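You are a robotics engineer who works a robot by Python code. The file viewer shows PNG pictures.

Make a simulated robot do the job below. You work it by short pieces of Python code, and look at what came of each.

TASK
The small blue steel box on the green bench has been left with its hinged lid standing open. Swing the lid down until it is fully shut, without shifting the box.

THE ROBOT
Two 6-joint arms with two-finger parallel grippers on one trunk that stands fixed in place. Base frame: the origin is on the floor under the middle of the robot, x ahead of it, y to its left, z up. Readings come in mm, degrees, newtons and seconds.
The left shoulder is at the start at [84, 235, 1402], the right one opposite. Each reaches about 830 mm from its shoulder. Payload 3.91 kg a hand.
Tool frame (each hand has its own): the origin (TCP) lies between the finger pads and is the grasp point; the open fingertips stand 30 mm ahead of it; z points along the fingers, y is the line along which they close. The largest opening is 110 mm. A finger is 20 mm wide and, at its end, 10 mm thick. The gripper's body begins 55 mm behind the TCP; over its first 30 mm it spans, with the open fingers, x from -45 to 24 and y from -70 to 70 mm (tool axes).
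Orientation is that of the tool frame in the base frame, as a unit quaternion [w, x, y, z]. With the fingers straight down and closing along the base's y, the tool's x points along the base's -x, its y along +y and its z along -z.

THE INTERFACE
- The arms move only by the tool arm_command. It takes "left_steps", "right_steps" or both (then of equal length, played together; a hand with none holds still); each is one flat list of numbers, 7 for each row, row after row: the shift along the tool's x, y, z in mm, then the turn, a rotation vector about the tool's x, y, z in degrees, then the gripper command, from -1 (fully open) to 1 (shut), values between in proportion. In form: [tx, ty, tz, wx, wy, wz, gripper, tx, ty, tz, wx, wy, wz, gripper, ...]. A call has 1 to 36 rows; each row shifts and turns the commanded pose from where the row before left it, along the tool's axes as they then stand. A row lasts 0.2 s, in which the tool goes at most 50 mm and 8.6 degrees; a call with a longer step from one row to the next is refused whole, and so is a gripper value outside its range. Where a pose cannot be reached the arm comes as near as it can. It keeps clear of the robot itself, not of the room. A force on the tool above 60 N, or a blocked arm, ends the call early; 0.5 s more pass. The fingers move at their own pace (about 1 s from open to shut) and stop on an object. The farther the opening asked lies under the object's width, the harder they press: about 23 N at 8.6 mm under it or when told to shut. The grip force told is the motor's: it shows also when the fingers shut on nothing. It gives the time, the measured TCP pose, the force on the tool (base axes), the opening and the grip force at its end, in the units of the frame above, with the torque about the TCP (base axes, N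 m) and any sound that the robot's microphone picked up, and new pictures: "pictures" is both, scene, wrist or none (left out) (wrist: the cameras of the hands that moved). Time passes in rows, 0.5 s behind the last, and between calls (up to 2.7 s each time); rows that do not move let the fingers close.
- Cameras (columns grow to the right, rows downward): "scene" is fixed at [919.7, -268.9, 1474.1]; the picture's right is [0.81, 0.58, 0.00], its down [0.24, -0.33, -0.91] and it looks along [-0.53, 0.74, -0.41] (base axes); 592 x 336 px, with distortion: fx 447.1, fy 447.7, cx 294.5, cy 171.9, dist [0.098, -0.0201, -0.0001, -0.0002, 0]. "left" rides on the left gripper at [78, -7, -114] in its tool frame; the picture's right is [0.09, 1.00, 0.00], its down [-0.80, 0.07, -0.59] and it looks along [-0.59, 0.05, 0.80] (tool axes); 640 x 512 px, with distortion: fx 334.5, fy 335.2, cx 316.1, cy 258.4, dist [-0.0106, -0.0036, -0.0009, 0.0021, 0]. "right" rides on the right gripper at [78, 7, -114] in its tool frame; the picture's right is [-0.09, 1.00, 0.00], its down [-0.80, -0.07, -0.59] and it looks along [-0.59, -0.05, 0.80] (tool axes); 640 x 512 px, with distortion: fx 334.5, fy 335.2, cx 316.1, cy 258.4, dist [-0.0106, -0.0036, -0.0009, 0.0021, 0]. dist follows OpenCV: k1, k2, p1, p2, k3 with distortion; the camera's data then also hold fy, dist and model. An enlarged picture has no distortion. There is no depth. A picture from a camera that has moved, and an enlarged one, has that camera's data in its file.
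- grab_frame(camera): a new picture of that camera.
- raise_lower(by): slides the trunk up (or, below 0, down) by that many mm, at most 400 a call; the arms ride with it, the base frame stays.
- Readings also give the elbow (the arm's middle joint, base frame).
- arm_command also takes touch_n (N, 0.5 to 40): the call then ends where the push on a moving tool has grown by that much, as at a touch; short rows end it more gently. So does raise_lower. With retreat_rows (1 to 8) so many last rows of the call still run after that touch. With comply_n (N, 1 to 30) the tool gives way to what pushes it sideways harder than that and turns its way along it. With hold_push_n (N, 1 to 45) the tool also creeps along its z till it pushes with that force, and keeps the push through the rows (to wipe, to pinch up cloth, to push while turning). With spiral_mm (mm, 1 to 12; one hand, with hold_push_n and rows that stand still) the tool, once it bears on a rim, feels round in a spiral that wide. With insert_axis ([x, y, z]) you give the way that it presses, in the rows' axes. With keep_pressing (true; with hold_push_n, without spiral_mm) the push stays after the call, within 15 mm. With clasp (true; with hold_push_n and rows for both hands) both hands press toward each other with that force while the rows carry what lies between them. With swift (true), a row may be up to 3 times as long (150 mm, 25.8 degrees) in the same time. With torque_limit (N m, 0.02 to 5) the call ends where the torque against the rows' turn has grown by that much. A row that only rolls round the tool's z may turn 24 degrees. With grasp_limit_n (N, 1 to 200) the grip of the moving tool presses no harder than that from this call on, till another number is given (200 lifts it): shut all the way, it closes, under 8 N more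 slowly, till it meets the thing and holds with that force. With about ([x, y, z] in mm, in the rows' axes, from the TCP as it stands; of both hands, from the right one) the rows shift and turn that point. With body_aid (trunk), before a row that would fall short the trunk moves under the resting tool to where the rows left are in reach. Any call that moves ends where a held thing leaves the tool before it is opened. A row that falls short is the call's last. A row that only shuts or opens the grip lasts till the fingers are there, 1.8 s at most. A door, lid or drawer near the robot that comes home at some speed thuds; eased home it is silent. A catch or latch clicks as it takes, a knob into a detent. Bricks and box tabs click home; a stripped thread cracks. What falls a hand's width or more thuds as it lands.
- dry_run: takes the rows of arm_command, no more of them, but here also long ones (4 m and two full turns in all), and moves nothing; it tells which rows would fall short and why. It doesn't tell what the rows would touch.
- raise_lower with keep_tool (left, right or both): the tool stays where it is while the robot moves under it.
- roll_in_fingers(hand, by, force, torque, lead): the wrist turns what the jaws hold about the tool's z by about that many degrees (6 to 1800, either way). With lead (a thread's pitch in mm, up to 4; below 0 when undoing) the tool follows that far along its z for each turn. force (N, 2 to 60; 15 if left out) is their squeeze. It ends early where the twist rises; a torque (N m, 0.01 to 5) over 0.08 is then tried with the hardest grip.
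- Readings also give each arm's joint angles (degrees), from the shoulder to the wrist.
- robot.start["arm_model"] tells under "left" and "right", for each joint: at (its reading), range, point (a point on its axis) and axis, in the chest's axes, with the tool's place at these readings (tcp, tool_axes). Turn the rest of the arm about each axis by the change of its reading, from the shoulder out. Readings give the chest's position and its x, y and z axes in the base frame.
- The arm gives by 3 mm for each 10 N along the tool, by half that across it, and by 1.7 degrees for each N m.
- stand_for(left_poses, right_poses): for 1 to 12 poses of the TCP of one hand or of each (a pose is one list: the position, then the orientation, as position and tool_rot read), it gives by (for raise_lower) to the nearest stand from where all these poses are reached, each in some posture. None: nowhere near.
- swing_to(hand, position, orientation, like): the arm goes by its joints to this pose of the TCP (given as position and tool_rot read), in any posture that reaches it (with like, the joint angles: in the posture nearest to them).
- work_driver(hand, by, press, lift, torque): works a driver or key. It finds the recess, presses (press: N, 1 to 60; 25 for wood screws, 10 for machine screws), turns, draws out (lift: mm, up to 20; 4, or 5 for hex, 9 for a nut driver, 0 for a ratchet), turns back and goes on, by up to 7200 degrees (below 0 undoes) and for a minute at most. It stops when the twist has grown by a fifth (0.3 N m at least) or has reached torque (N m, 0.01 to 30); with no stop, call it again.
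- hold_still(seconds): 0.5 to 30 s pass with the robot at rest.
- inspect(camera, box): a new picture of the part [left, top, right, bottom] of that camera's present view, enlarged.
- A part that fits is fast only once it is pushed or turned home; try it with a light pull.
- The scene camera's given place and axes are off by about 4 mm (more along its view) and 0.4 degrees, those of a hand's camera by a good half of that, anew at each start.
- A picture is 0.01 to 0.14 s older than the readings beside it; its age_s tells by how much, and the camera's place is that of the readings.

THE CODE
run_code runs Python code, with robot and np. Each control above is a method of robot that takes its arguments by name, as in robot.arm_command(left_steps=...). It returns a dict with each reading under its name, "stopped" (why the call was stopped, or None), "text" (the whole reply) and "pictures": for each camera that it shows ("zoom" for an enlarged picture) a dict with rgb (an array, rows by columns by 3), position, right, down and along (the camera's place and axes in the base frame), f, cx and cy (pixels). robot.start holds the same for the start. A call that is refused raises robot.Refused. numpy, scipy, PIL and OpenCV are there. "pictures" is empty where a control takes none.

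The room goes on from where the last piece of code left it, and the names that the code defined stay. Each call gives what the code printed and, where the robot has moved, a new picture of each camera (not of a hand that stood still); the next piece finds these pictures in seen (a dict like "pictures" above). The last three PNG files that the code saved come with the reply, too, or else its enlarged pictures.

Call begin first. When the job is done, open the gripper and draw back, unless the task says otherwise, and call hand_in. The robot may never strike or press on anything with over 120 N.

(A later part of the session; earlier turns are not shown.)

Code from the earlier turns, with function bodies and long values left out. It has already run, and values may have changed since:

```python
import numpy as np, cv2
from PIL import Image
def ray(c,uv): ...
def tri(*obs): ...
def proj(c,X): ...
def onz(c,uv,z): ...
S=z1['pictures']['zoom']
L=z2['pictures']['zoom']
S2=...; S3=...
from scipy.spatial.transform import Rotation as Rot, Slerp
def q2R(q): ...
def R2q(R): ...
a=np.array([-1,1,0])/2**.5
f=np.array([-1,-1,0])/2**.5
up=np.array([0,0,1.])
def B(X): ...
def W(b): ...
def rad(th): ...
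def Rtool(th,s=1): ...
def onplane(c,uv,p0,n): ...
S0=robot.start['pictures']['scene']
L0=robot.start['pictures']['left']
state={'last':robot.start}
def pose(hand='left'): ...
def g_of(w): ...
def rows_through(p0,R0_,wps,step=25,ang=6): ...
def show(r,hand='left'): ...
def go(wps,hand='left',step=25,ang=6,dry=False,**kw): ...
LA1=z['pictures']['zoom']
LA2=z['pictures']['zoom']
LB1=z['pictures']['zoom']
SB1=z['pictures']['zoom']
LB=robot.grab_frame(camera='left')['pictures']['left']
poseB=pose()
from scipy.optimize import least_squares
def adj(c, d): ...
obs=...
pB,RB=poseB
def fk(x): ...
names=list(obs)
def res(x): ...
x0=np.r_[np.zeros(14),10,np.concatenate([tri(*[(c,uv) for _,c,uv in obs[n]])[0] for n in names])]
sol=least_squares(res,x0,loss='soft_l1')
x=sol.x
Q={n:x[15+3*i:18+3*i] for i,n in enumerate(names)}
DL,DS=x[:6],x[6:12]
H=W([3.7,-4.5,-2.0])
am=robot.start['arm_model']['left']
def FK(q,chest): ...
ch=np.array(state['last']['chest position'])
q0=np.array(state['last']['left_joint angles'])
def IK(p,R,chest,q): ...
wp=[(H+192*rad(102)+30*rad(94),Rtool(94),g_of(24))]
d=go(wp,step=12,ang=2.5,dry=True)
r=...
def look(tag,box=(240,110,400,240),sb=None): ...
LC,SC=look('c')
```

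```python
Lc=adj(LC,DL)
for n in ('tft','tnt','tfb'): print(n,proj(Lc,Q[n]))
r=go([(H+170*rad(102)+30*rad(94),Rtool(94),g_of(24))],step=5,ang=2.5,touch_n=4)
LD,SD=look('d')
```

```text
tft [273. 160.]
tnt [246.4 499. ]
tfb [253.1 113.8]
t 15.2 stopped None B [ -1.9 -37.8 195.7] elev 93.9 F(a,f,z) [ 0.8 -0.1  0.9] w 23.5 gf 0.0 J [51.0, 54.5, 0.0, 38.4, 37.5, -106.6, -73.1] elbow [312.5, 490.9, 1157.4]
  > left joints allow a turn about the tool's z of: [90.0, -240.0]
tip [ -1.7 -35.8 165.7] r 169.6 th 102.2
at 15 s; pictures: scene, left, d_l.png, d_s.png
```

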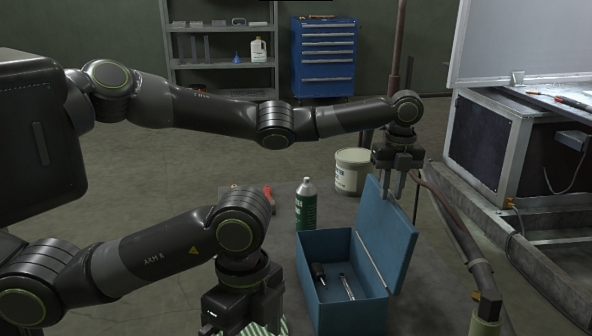

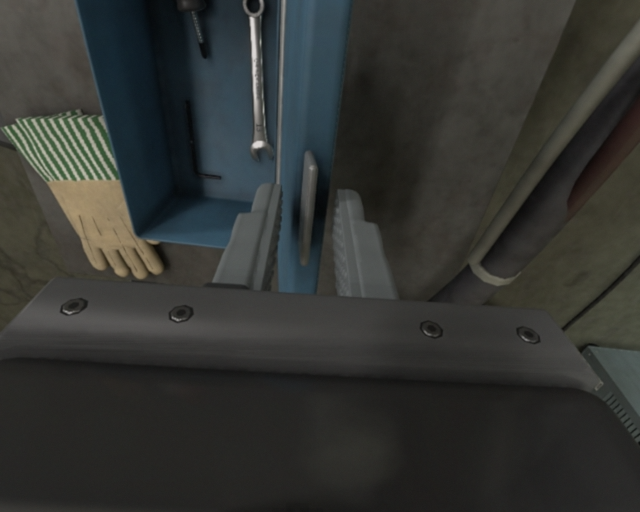

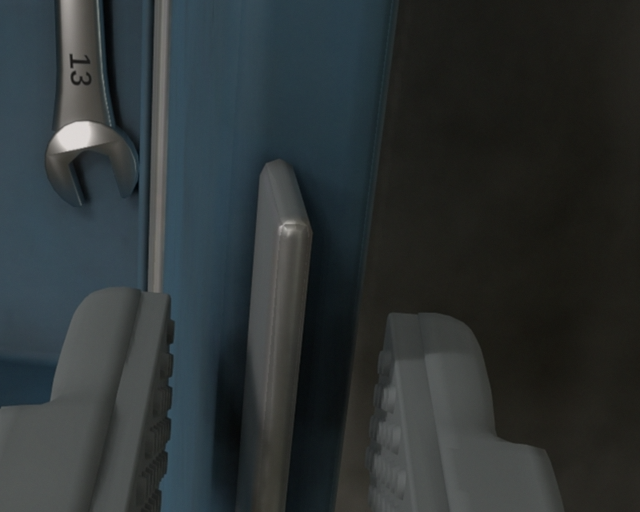

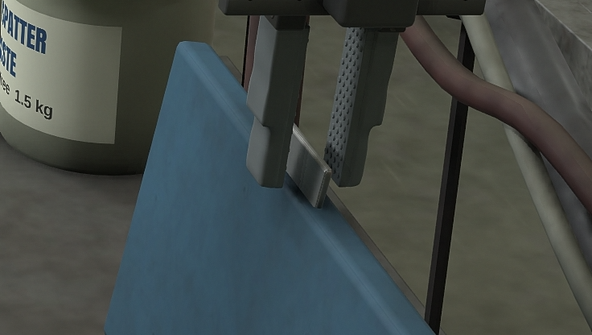

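```python
p,R=pose()
r=robot.arm_command(left_steps=[0,0,0,0,0,0,g_of(9)]*4);state['last']=r;show(r)
def arc(ths,es,rr=169,w=9,aa=0):
    return [(H+aa*a+rr*rad(t)+30*rad(e),Rtool(e),g_of(w)) for t,e in zip(ths,es)]
ths=np.linspace(100.5,88,9);es=np.linspace(93,86,9)
r=go(arc(ths,es),step=8,ang=3,touch_n=6)
LE,SE=look('e')
```

```text
t 16.6 stopped None B [ -1.7 -38.  195.2] elev 94.0 F(a,f,z) [-0.1 -0.1 -0.1] w 9.0 gf 0.1 J [51.1, 54.5, 0.0, 38.0, 37.3, -106.5, -73.4] elbow [315.6, 492.1, 1158.3]
  > left joints allow a turn about the tool's z of: [90.0, -240.0]
t 19.5 stopped None B [ -0.5   8.3 198.9] elev 85.9 F(a,f,z) [-0.1 -0.1  1.6] w 9.0 gf 0.2 J [32.4, 60.1, 0.0, 70.1, 51.9, -106.8, -55.8] elbow [236.1, 523.5, 1115.5]
  > left joints allow a turn about the tool's z of: [110.0, -220.0]
tip [ -0.7   6.1 169. ] r 169.1 th 87.9
at 19 s; pictures: scene, left, e_l.png, e_s.png
```

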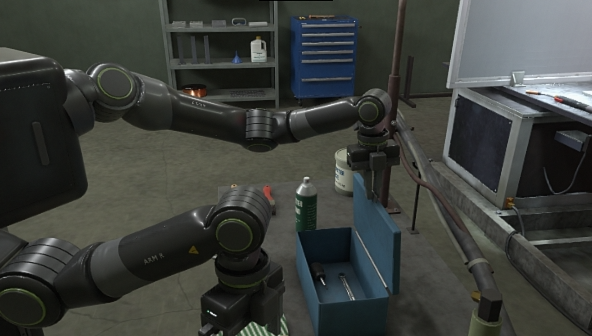

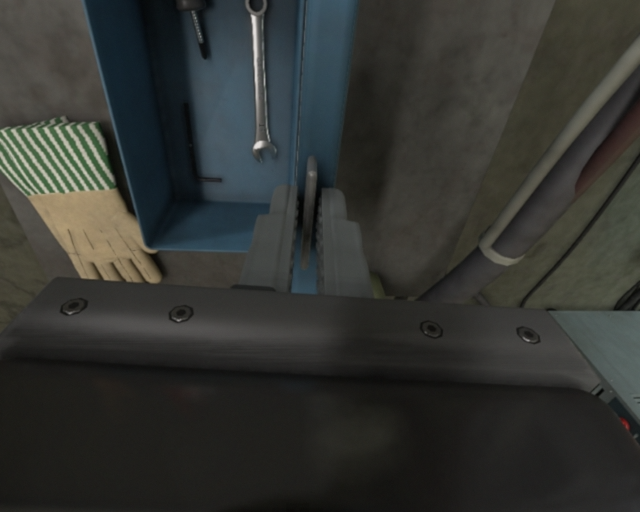

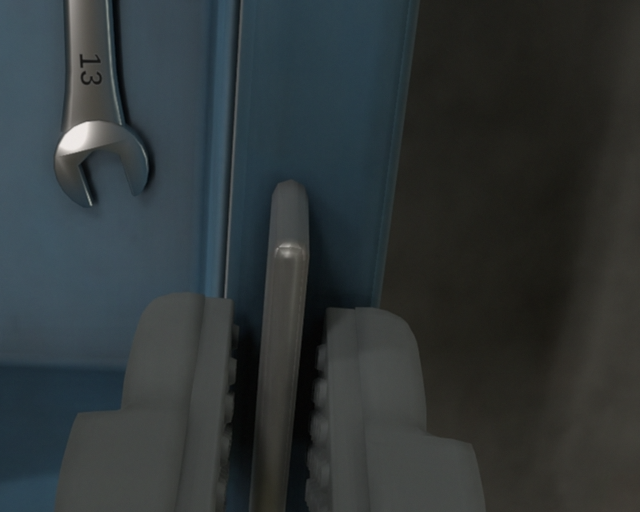

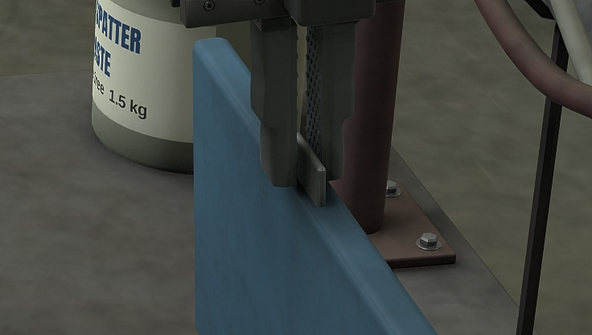

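```python
def tabr(c,uv):
    X=onplane(adj(c,DL),uv,W([23.7,0,0]),a);b=B(X);p,R=pose()
    print('tab pt',b,'r %.1f th %.1f'%(np.hypot(b[1],b[2]),np.degrees(np.arctan2(b[2],b[1]))),'tool',R.T@(X-p))
tabr(LE,(289,250));tabr(LE,(290,184))
ths=np.linspace(86,60,14)
r=go(arc(ths,ths-2),step=10,ang=3,touch_n=7)
LF,SF=look('f')
```

```text
tab pt [ 23.7   6.2 181.7] r 181.8 th 88.1 tool [24.3  0.8 17.1]
tab pt [ 23.7   4.8 163.2] r 163.3 th 88.3 tool [24.5  0.8 35.7]
t 23.8 stopped None B [  0.3  99.8 171.6] elev 58.1 F(a,f,z) [-0.1  1.4 -0.2] w 9.4 gf 0.5 J [2.6, 66.1, 0.0, 113.6, 39.3, -88.5, -24.9] elbow [111.7, 553.5, 1100.5]
  > left joints allow a turn about the tool's z of: [140.0, -190.0]
tip [  0.3  83.9 146.1] r 168.5 th 60.1
at 24 s; pictures: scene, left, f_l.png, f_s.png
```

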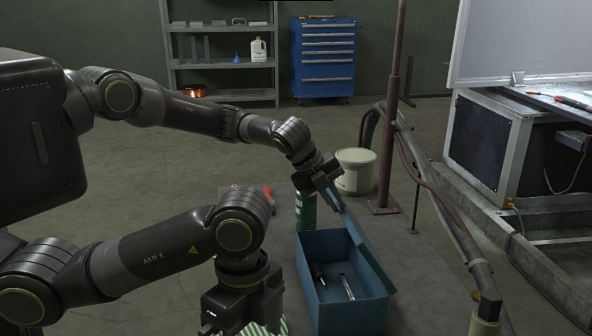

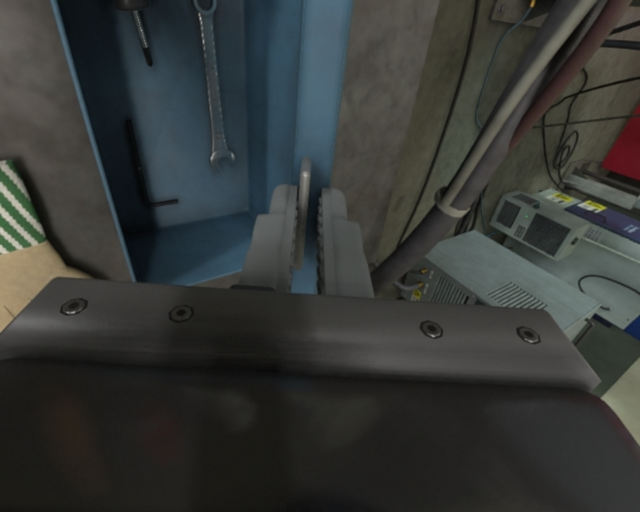

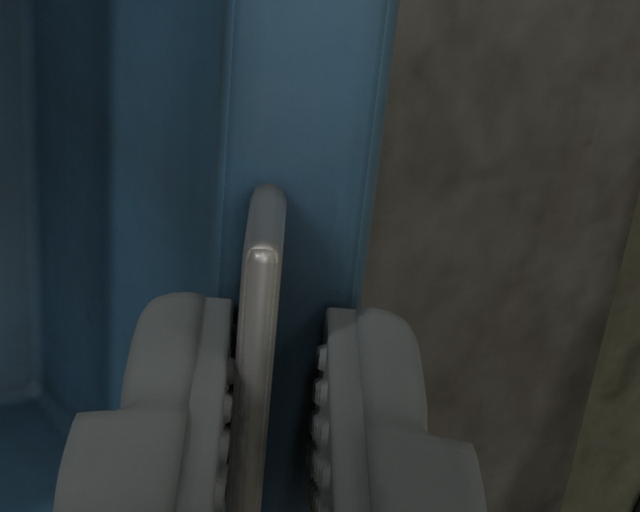

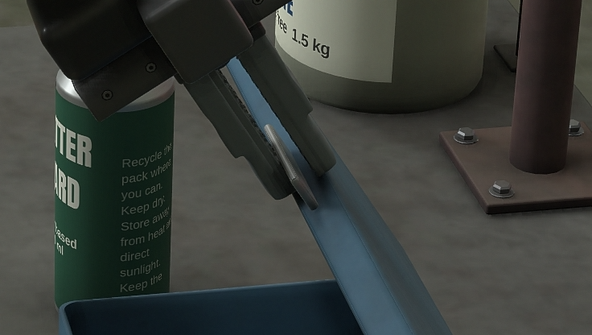

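```python
tabr(LF,(263,252));tabr(LF,(268,186))
ths=np.linspace(58,30,15)
wp=arc(ths,ths+np.linspace(-2,2,15))
ths2=np.linspace(28,1,14)
d=go(wp+arc(ths2,ths2+np.linspace(2,6,14)),step=10,ang=3,dry=True)
if 'every row is in reach' in d['text']:
    r=go(wp,step=10,ang=3,touch_n=7)
    LG,SG=look('g')
```

```text
tab pt [ 23.7  92.  153.2] r 178.7 th 59.0 tool [23.4 -3.1 19.7]
tab pt [ 23.7  81.6 136.8] r 159.3 th 59.2 tool [23.4 -2.9 39.1]
29 every row is in reach
t 28.4 stopped None B [  1.4 174.2 100.5] elev 32.0 F(a,f,z) [ 0.1  1.4 -1.2] w 9.5 gf 1.2 J [-14.9, 36.1, 0.0, 124.8, -14.7, -74.8, -27.7] elbow [10.2, 440.7, 964.9]
  > left joints allow a turn about the tool's z of: [140.0, -200.0]
tip [  1.5 148.8  84.6] r 171.2 th 29.6
at 28 s; pictures: scene, left, g_l.png, g_s.png
```

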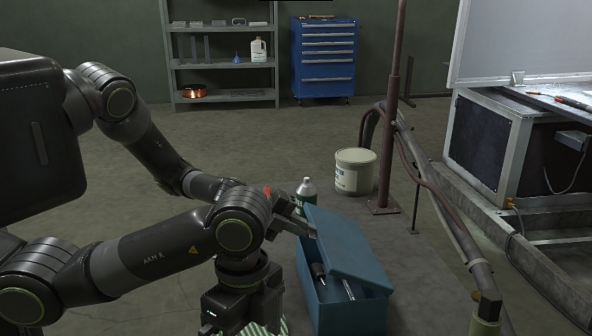

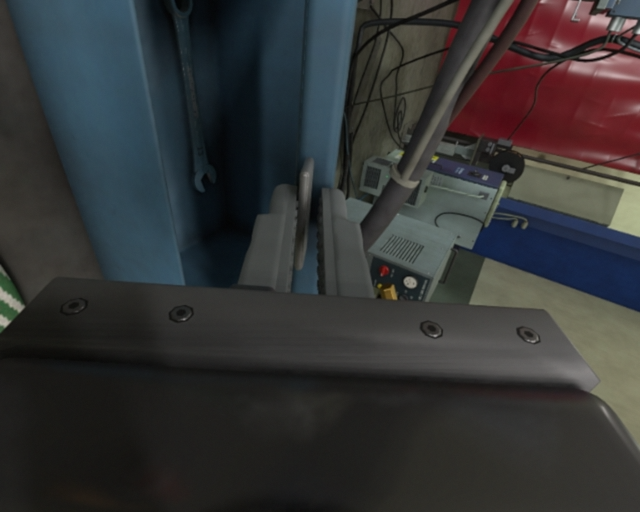

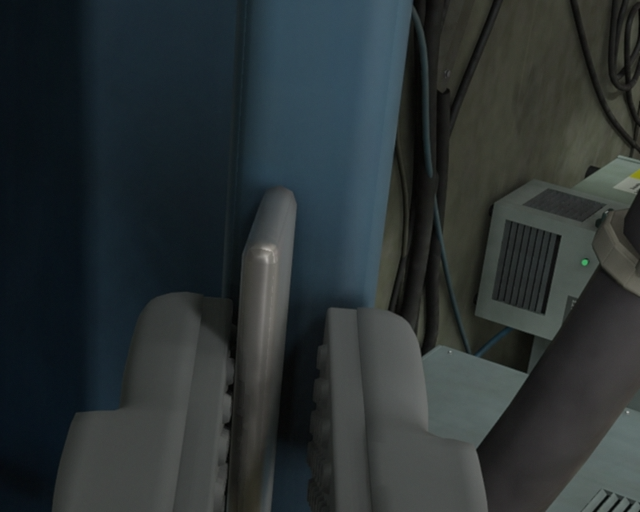

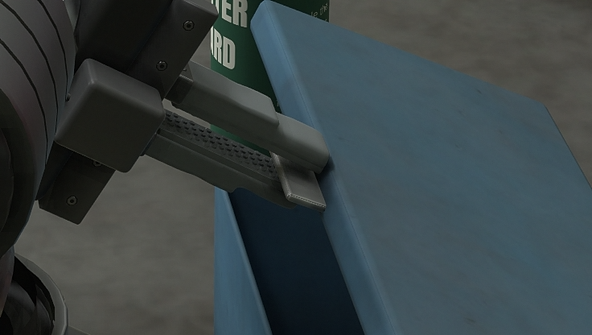

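```python
tabr(LG,(264,252));tabr(LG,(280,190))
ths=np.linspace(28,10,13)
r=go(arc(ths,ths+np.linspace(2,5,13)),step=10,ang=3,touch_n=6)
LH,SH=look('h',box=(200,100,400,260))
```

```text
tab pt [ 23.7 158.1  88.1] r 181.0 th 29.1 tool [22.2 -2.  20.4]
tab pt [ 23.7 141.7  79.5] r 162.5 th 29.3 tool [22.1 -0.6 38.8]
t 31.5 stopped None B [ -1.2 195.2  35.9] elev 14.9 F(a,f,z) [ 2.2  3.5 -0.8] w 9.9 gf 1.8 J [-20.9, 17.7, 0.0, 110.7, -53.0, -47.5, -13.0] elbow [-34.0, 337.8, 925.2]
  > left joints allow a turn about the tool's z of: [160.0, -180.0]
tip [ -1.2 166.2  28.2] r 168.6 th 9.6
at 32 s; pictures: scene, left, h_l.png, h_s.png
```

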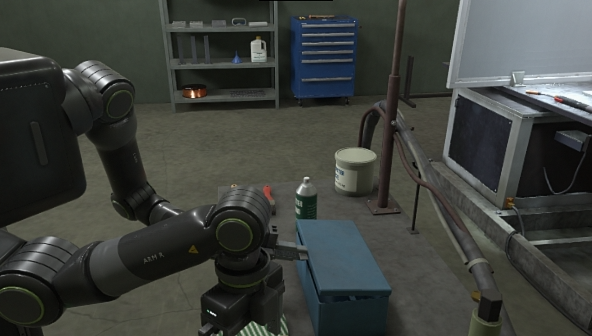

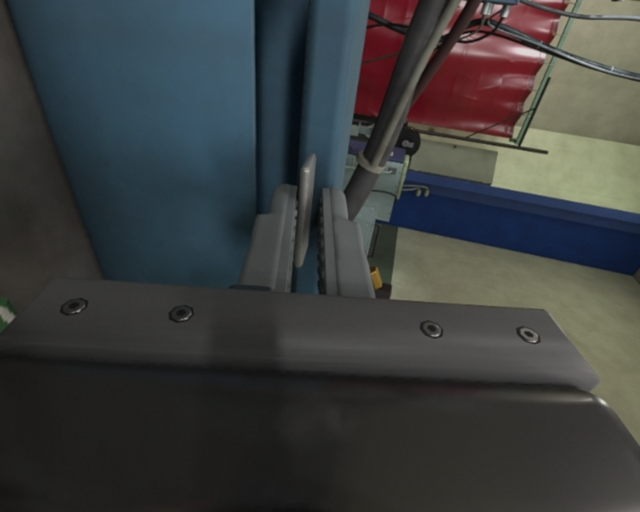

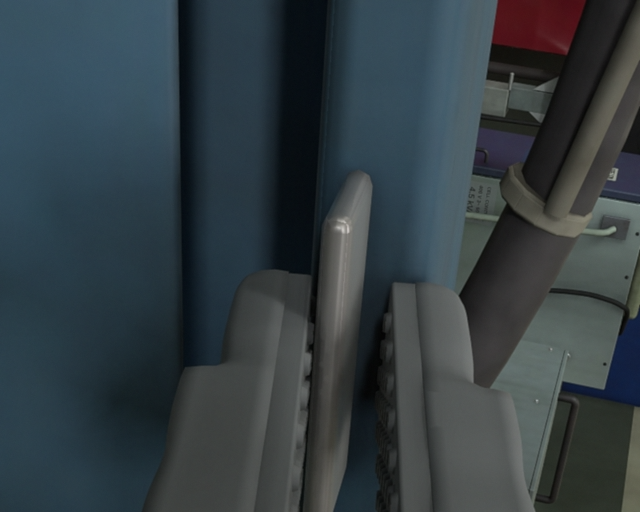

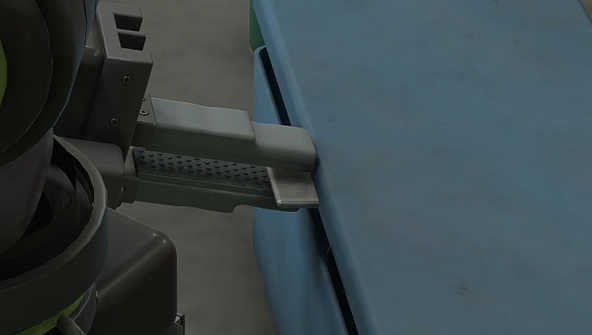

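```python
tabr(LH,(337,222));tabr(LH,(359,174))
r=robot.hold_still(seconds=1.5);state['last']=r;show(r)
z=robot.inspect(camera='scene',box=[260,150,460,336]);S4=z['pictures']['zoom']
im=np.vstack([S['rgb'][170:],S4['rgb'][170:]])
Image.fromarray(np.clip(im.astype(float)*1.8,0,255).astype(np.uint8)).resize((1184,660),Image.LANCZOS).save('cmp.png')
```

```text
tab pt [ 23.7 176.3  29.1] r 178.7 th 9.4 tool [24.9 -1.7 20. ]
tab pt [ 23.7 158.1  27. ] r 160.4 th 9.7 tool [24.9  0.9 38. ]
t 33.0 stopped None B [ -1.2 195.2  35.5] elev 14.9 F(a,f,z) [ 0.4  3.2 -0.1] w 9.9 gf 1.6 J [-20.9, 17.7, 0.0, 110.6, -53.0, -47.5, -12.8] elbow [-34.0, 337.8, 925.2]
at 33 s; pictures: scene, cmp.png
```

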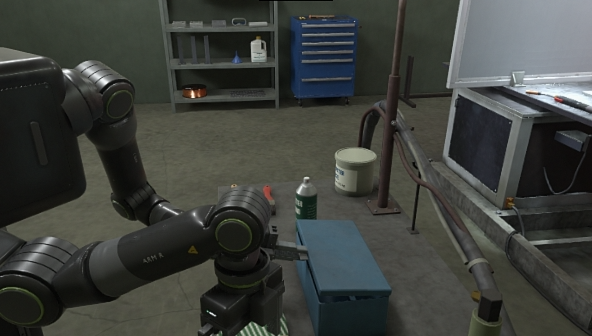

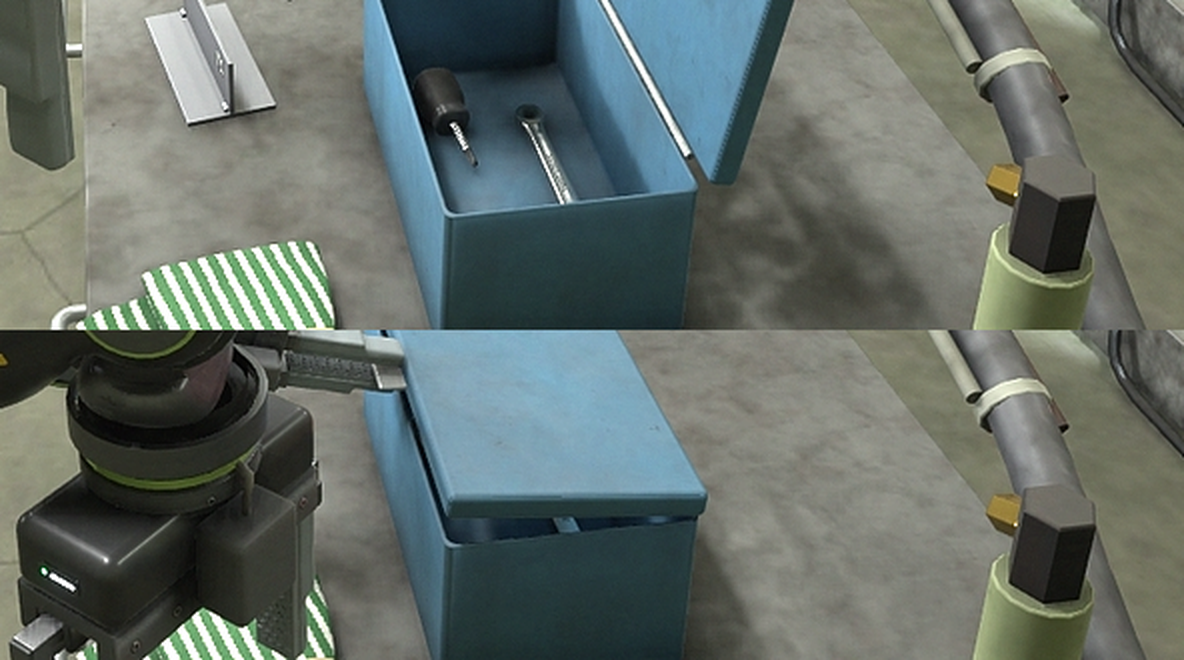

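```python
ths=np.r_[np.linspace(9,4.5,7),np.linspace(4.1,2.4,6)]
r=go(arc(ths,ths+5,rr=170.3),step=5,ang=3,touch_n=5)
r=robot.hold_still(seconds=1.0);state['last']=r;show(r)
LI,SI=look('i',box=(200,100,400,260))
```

```text
t 35.9 stopped None B [  0.1 198.3  11.6] elev 7.6 F(a,f,z) [-1.  -0.4  0.1] w 8.9 gf 0.1 J [-20.8, 14.1, 0.0, 101.8, -74.2, -42.3, 4.7] elbow [-31.9, 316.5, 918.1]
  > left joints allow a turn about the tool's z of: [170.0, -160.0]
t 36.9 stopped None B [  0.3 198.4  11.5] elev 7.7 F(a,f,z) [ 1.3 -0.9  0. ] w 8.9 gf 0.1 J [-20.9, 14.1, 0.0, 101.9, -74.2, -42.3, 4.7] elbow [-31.9, 316.5, 918.1]
tip [  0.3 168.7   7.5] r 168.9 th 2.5
at 37 s; pictures: scene, left, i_l.png, i_s.png
```

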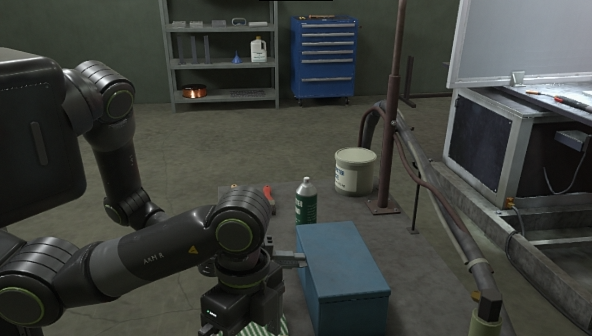

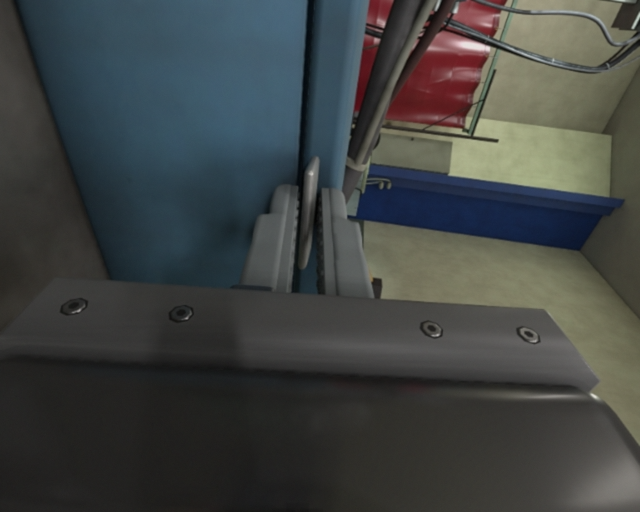

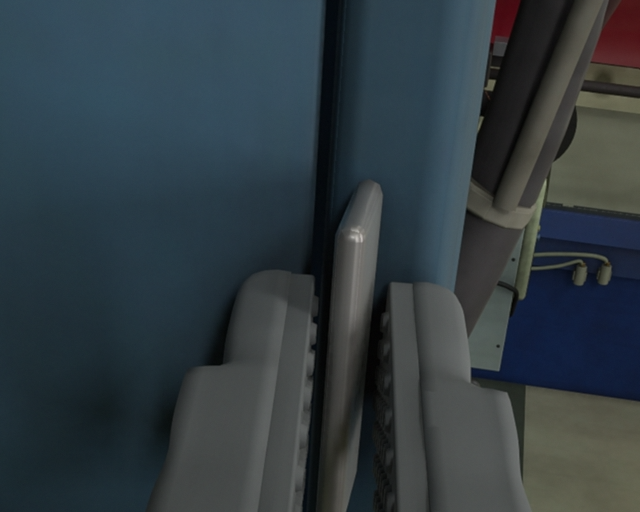

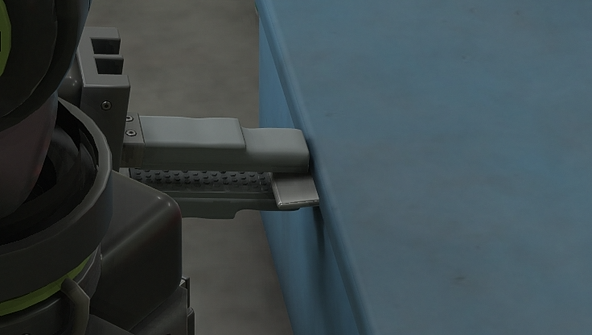

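```python
def bright(c,fn,g=2.0):
    Image.fromarray(np.clip(c['rgb'].astype(float)*g,0,255).astype(np.uint8)).save(fn)
z=robot.inspect(camera='scene',box=[305,275,400,325]);S5=z['pictures']['zoom'];bright(S5,'seam.png',2.5)
z=robot.inspect(camera='left',box=[260,20,380,120]);L5=z['pictures']['zoom'];bright(L5,'seam2.png',2)
```

```text
at 37 s; pictures: seam.png, seam2.png
```

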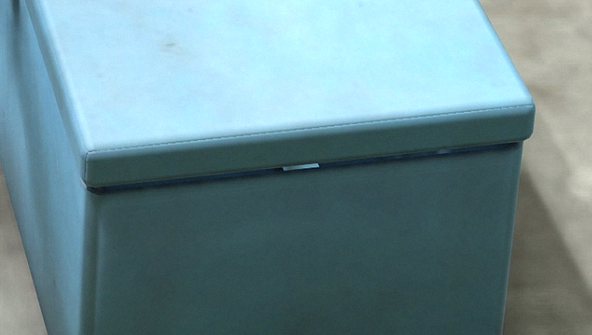

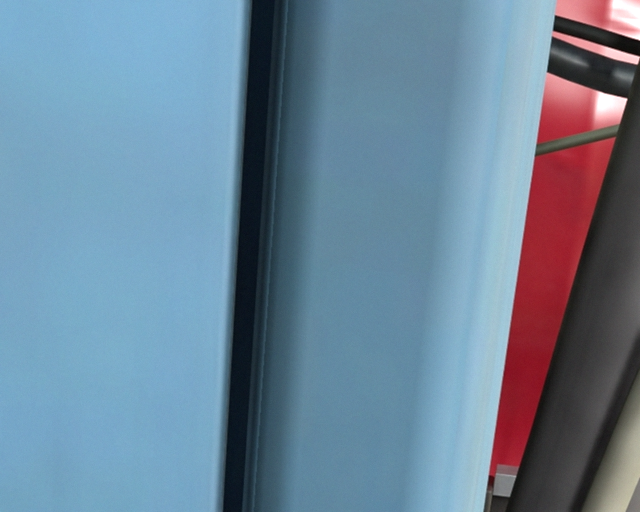

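```python
def shift(v,n=1,w=9,still=3,**kw):
    p,R=pose();d=R.T@(v[0]*a+v[1]*f+v[2]*up)/n
    rows=(list(map(float,d))+[0,0,0,g_of(w)])*n+[0,0,0,0,0,0,g_of(w)]*still
    r=robot.arm_command(left_steps=rows,**kw);state['last']=r;show(r);return r
for i in range(5):
    r=shift([0,0,-1.2],n=2,still=4,touch_n=8)
    if r['left_wrist_force'][2]>4 or r['stopped']: break
z=robot.inspect(camera='scene',box=[305,275,400,325]);S6=z['pictures']['zoom'];bright(S6,'seam.png',2.5)
z=robot.inspect(camera='left',box=[200,100,400,260]);L6=z['pictures']['zoom'];bright(L6,'seam2.png',1.6)
```

```text
t 38.3 stopped None B [  0.4 199.   10.9] elev 7.7 F(a,f,z) [ 1.   0.7 -0.2] w 8.9 gf 0.0 J [-20.8, 14.1, 0.0, 101.6, -74.4, -42.3, 5.0] elbow [-31.9, 316.5, 918.1]
  > left joints allow a turn about the tool's z of: [170.0, -160.0]
t 39.7 stopped None B [  1.9 197.5  10.2] elev 7.6 F(a,f,z) [-0.3  0.3  2.4] w 9.1 gf 0.4 J [-20.8, 14.1, 0.0, 101.3, -74.8, -42.2, 5.4] elbow [-31.9, 317.8, 917.7]
  > left joints allow a turn about the tool's z of: [170.0, -160.0]
t 41.1 stopped None B [  1.7 197.6   9.7] elev 7.3 F(a,f,z) [ 2.7 -0.   4.4] w 9.8 gf 2.3 J [-20.6, 13.9, 0.0, 101.0, -75.5, -42.3, 5.9] elbow [-32.8, 312.9, 918.2]
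  > left joints allow a turn about the tool's z of: [170.0, -160.0]
at 41 s; pictures: scene, seam.png, seam2.png
```

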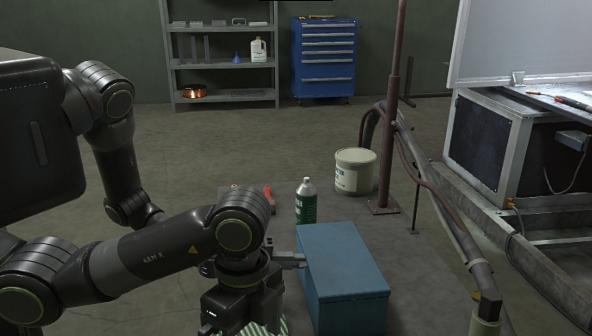

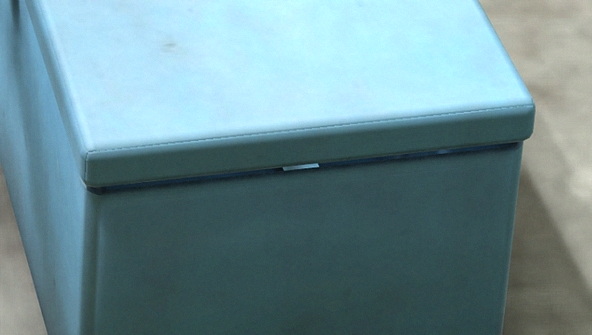

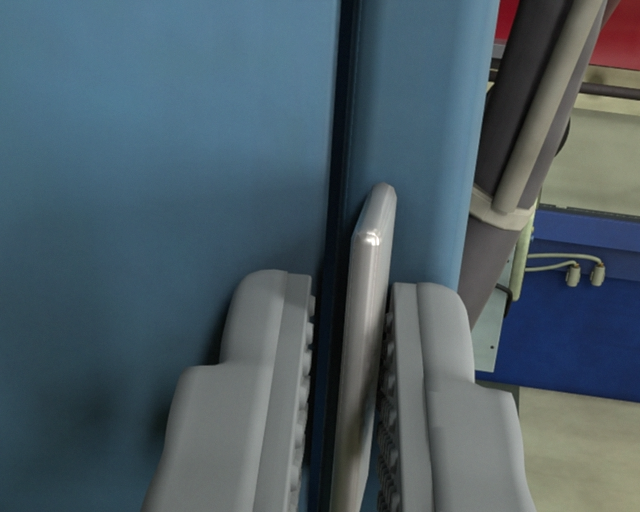

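```python
r=shift([0,0,1.8],n=2,still=1)
r=robot.arm_command(left_steps=[0,0,0,0,0,0,g_of(26)]*3);state['last']=r;show(r)
r=robot.arm_command(left_steps=[0,0,-6,0,0,0,g_of(26)]*6,touch_n=5);state['last']=r;show(r)
z=robot.inspect(camera='scene',box=[305,275,400,325]);S7=z['pictures']['zoom'];bright(S7,'seam.png',2.5)
g=S7['rgb'].astype(float).mean(2)
import matplotlib
```

```text
t 41.8 stopped None B [  1.7 197.4  10.2] elev 7.4 F(a,f,z) [-0.  -0.1  2. ] w 9.1 gf 1.1 J [-20.7, 14.1, 0.0, 101.4, -74.8, -42.3, 5.3] elbow [-28.9, 315.8, 918.4]
  > left joints allow a turn about the tool's z of: [170.0, -160.0]
t 43.8 stopped None B [  0.3 199.1   9.2] elev 7.6 F(a,f,z) [ 0.8  0.1 -0.1] w 26.5 gf 0.1 J [-20.7, 13.9, 0.0, 101.2, -74.9, -42.2, 5.4] elbow [-28.9, 315.3, 917.8]
  > left joints allow a turn about the tool's z of: [170.0, -160.0]
t 45.6 stopped None B [ -1.4 234.4  15.4] elev 7.6 F(a,f,z) [-0.7  1.1 -0.5] w 26.5 gf 0.1 J [-24.9, 9.4, 0.0, 105.7, -78.6, -41.0, 4.5] elbow [-55.7, 285.3, 919.1]
  > left joints allow a turn about the tool's z of: [170.0, -160.0]
Traceback (most recent call last):
  File "code21", line 7, in <module>
    import matplotlib
ModuleNotFoundError: No module named 'matplotlib'
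at 46 s; pictures: scene, left, seam.png
```

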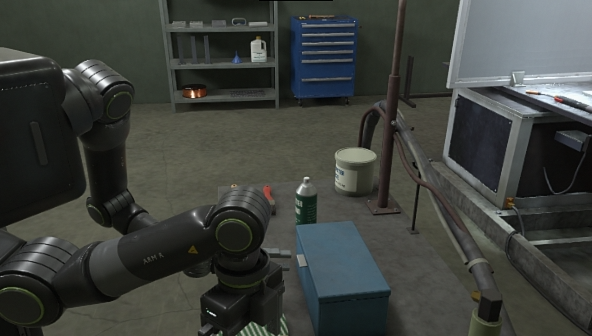

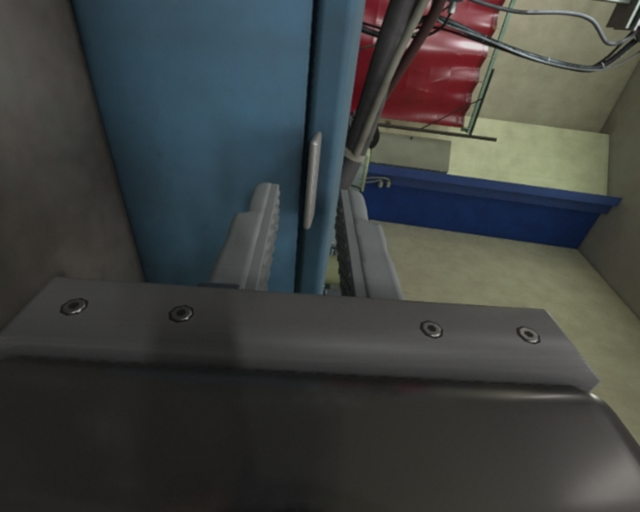

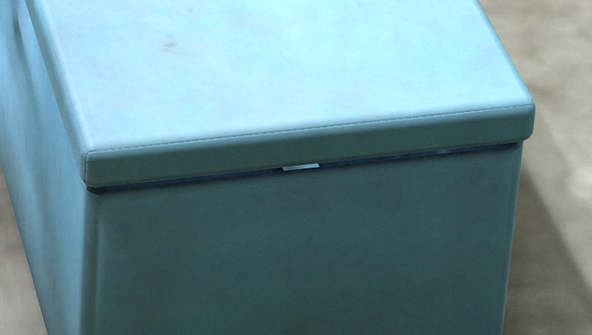

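```python
im=np.clip(S7['rgb'].astype(float)*3.2,0,255).astype(np.uint8)
A=Image.fromarray(im[140:220,70:190]).resize((600,400),Image.BICUBIC);Bm=Image.fromarray(im[95:175,430:550]).resize((600,400),Image.BICUBIC)
o=Image.new('RGB',(1200,400));o.paste(A,(0,0));o.paste(Bm,(600,0));o.save('ends.png')
g=S7['rgb'].astype(float).mean(2)
for u in (110,150,200,250,350,400,470,505):
    v0=int(183-(u-110)*0.107)
    print(u,v0,np.round(g[v0-8:v0+16,u-3:u+4].mean(1)).astype(int))
```

```text
110 183 [26 26 26 26 27 26 25 24 21 21 20 16 13 14 13 12 12 14 17 19 22 23 25 26]
150 178 [26 26 26 26 26 26 25 24 22 20 23 21 16 16 16 15 14 15 17 19 22 24 25 26]
200 173 [26 26 26 26 25 26 25 25 22 22 23 19 15 16 16 13 13 14 17 19 22 24 25 26]
250 168 [26 26 26 26 26 26 25 22 21 21 22 16 16 15 14 12 14 16 18 22 24 26 26 27]
350 157 [27 27 27 27 26 27 25 23 21 20 21 18 17 17 16 14 14 16 19 22 24 26 26 28]
400 151 [27 27 27 27 27 27 27 25 23 19 22 22 17 19 18 14 12 15 17 20 23 25 25 27]
470 144 [26 26 26 25 26 27 26 23 20 20 21 18 18 19 16 14 14 17 19 21 23 24 26 27]
505 140 [28 27 27 27 27 27 28 26 23 22 24 16 10 13 12 13 14 16 18 22 24 25 26 28]
at 46 s; pictures: ends.png
```

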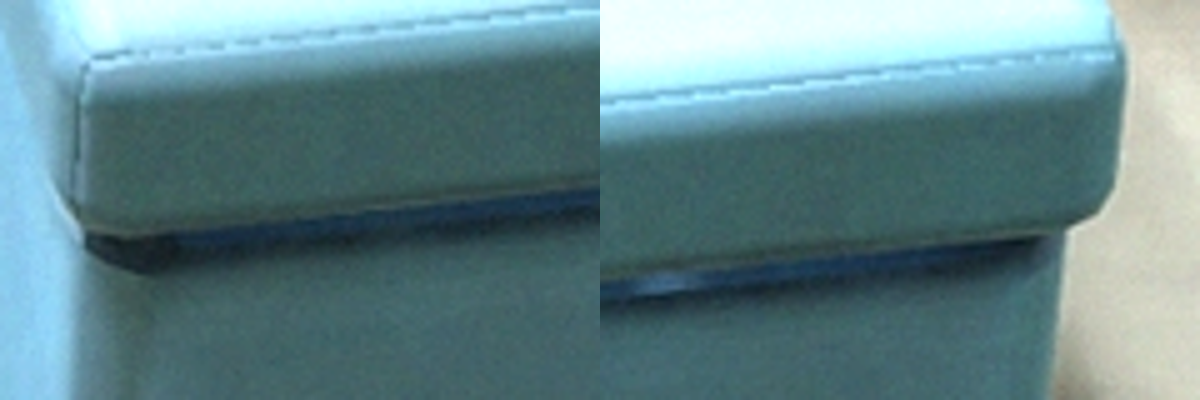

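```python
wp=[(W([0,245,70]),Rtool(20),g_of(26)),(W([0,220,200]),Rtool(55),-1),(W([0,170,270]),Rtool(70),-1)]
d=go(wp,step=20,ang=5,dry=True)
if 'every row is in reach' in d['text']:
    r=go(wp,step=20,ang=5)
z=robot.inspect(camera='scene',box=[260,150,460,336]);S8=z['pictures']['zoom']
im=np.vstack([S['rgb'],S8['rgb']])
Image.fromarray(np.clip(im.astype(float)*1.7,0,255).astype(np.uint8)).resize((888,1005),Image.LANCZOS).save('cmp.png')
for nm,(u0,u1,v) in {'back edge':(335,356,320),'front-left edge':(195,220,310)}.items():
    for c in (S,S8):
        g=c['rgb'][v-4:v+5,u0:u1].astype(float).mean(0);s=g[:,2]-g[:,0]
        print(nm,u0+np.argmax(np.abs(np.diff(s))),np.round(s).astype(int))
```

```text
15 every row is in reach
t 49.7 stopped None B [  2.2 170.1 268.8] elev 70.1 F(a,f,z) [-0.4 -0.1  0.1] w 110.1 gf 0.1 J [2.1, 94.3, 0.0, 123.2, 74.9, -85.3, -10.5] elbow [103.9, 586.8, 1272.2]
  > left joints allow a turn about the tool's z of: [160.0, -180.0]
back edge 341 [12 12 12 11 11 10  8  4  0 -2 -3 -3 -3 -3 -3 -3 -3 -3 -3 -3 -3]
back edge 342 [11 12 11 12 11 10  8  5  0 -3 -3 -3 -4 -4 -3 -3 -3 -4 -4 -4 -4]
front-left edge 208 [-3 -4 -4 -3 -3 -3 -3 -3 -2 -2 -2 -2  1  6 13 19 23 25 27 29 32 33 35 35
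 34]
front-left edge 208 [-3 -3 -3 -3 -2 -3 -3 -3 -3 -3 -2 -2  1  6 13 18 22 24 26 28 30 31 33 34
 33]
at 50 s; pictures: scene, left, cmp.png
```

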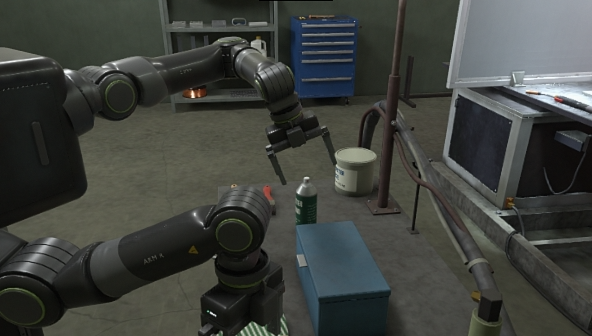

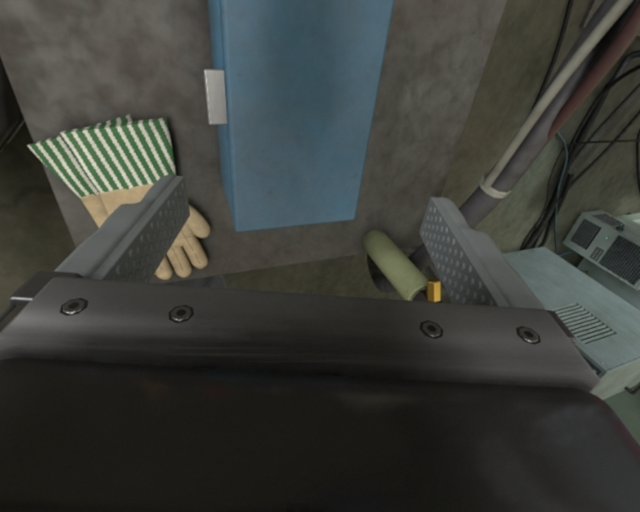

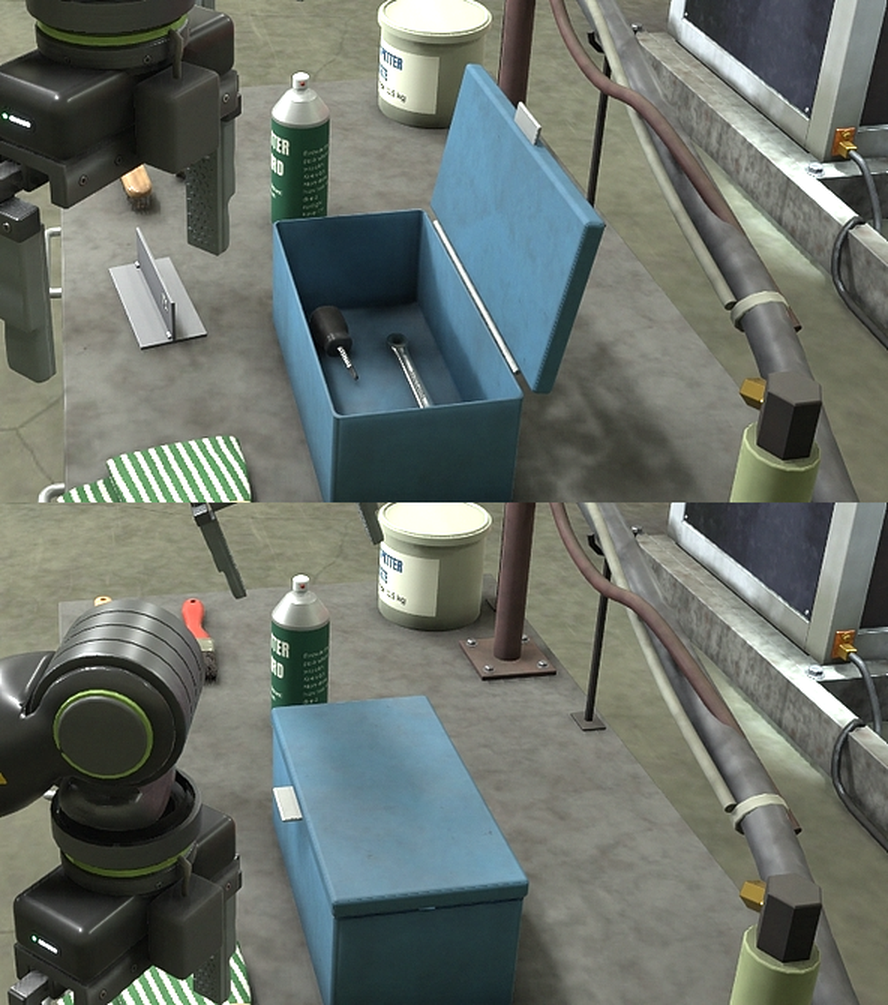

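```python
r=robot.raise_lower(by=160);state['last']=r;show(r)
z=robot.inspect(camera='scene',box=[260,150,460,336]);bright(z['pictures']['zoom'],'fin.png',1.4)
```

```text
t 52.3 stopped None B [  0.5 168.2 428. ] elev 70.1 F(a,f,z) [ 0.5 -0.6  0. ] w 110.1 gf 0.1 J [2.2, 94.6, 0.0, 123.2, 75.3, -85.2, -10.5] elbow [104.9, 582.1, 1430.8]
at 52 s; pictures: scene, right, left, fin.png
```

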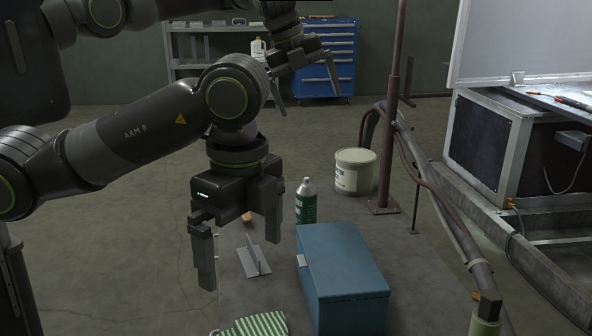

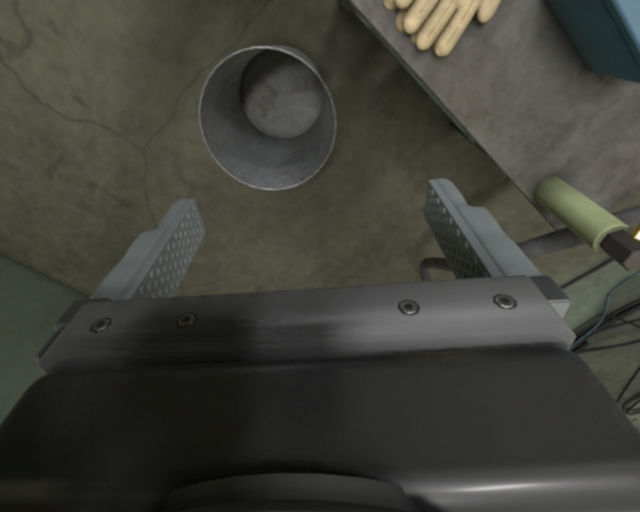

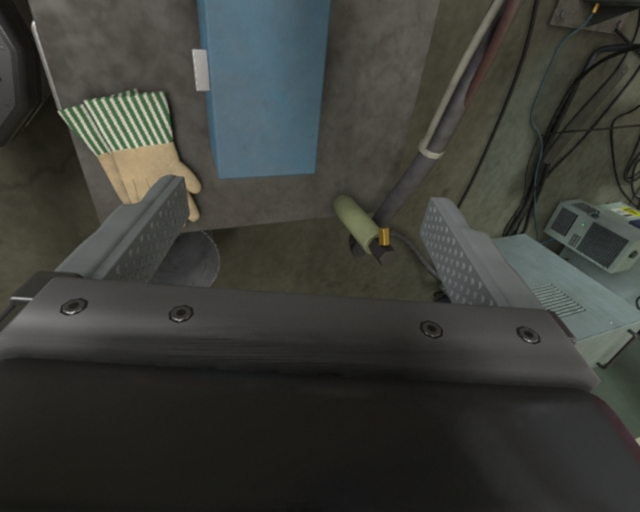

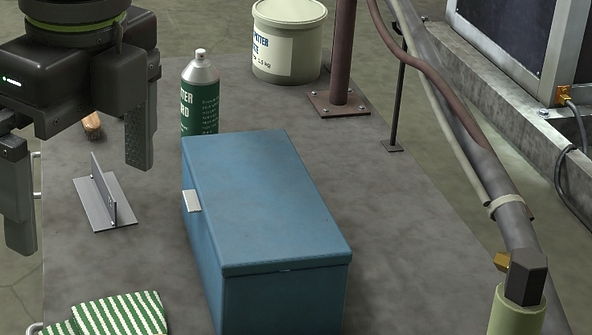

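Request:
hand_in()

```text
Handed in.
```

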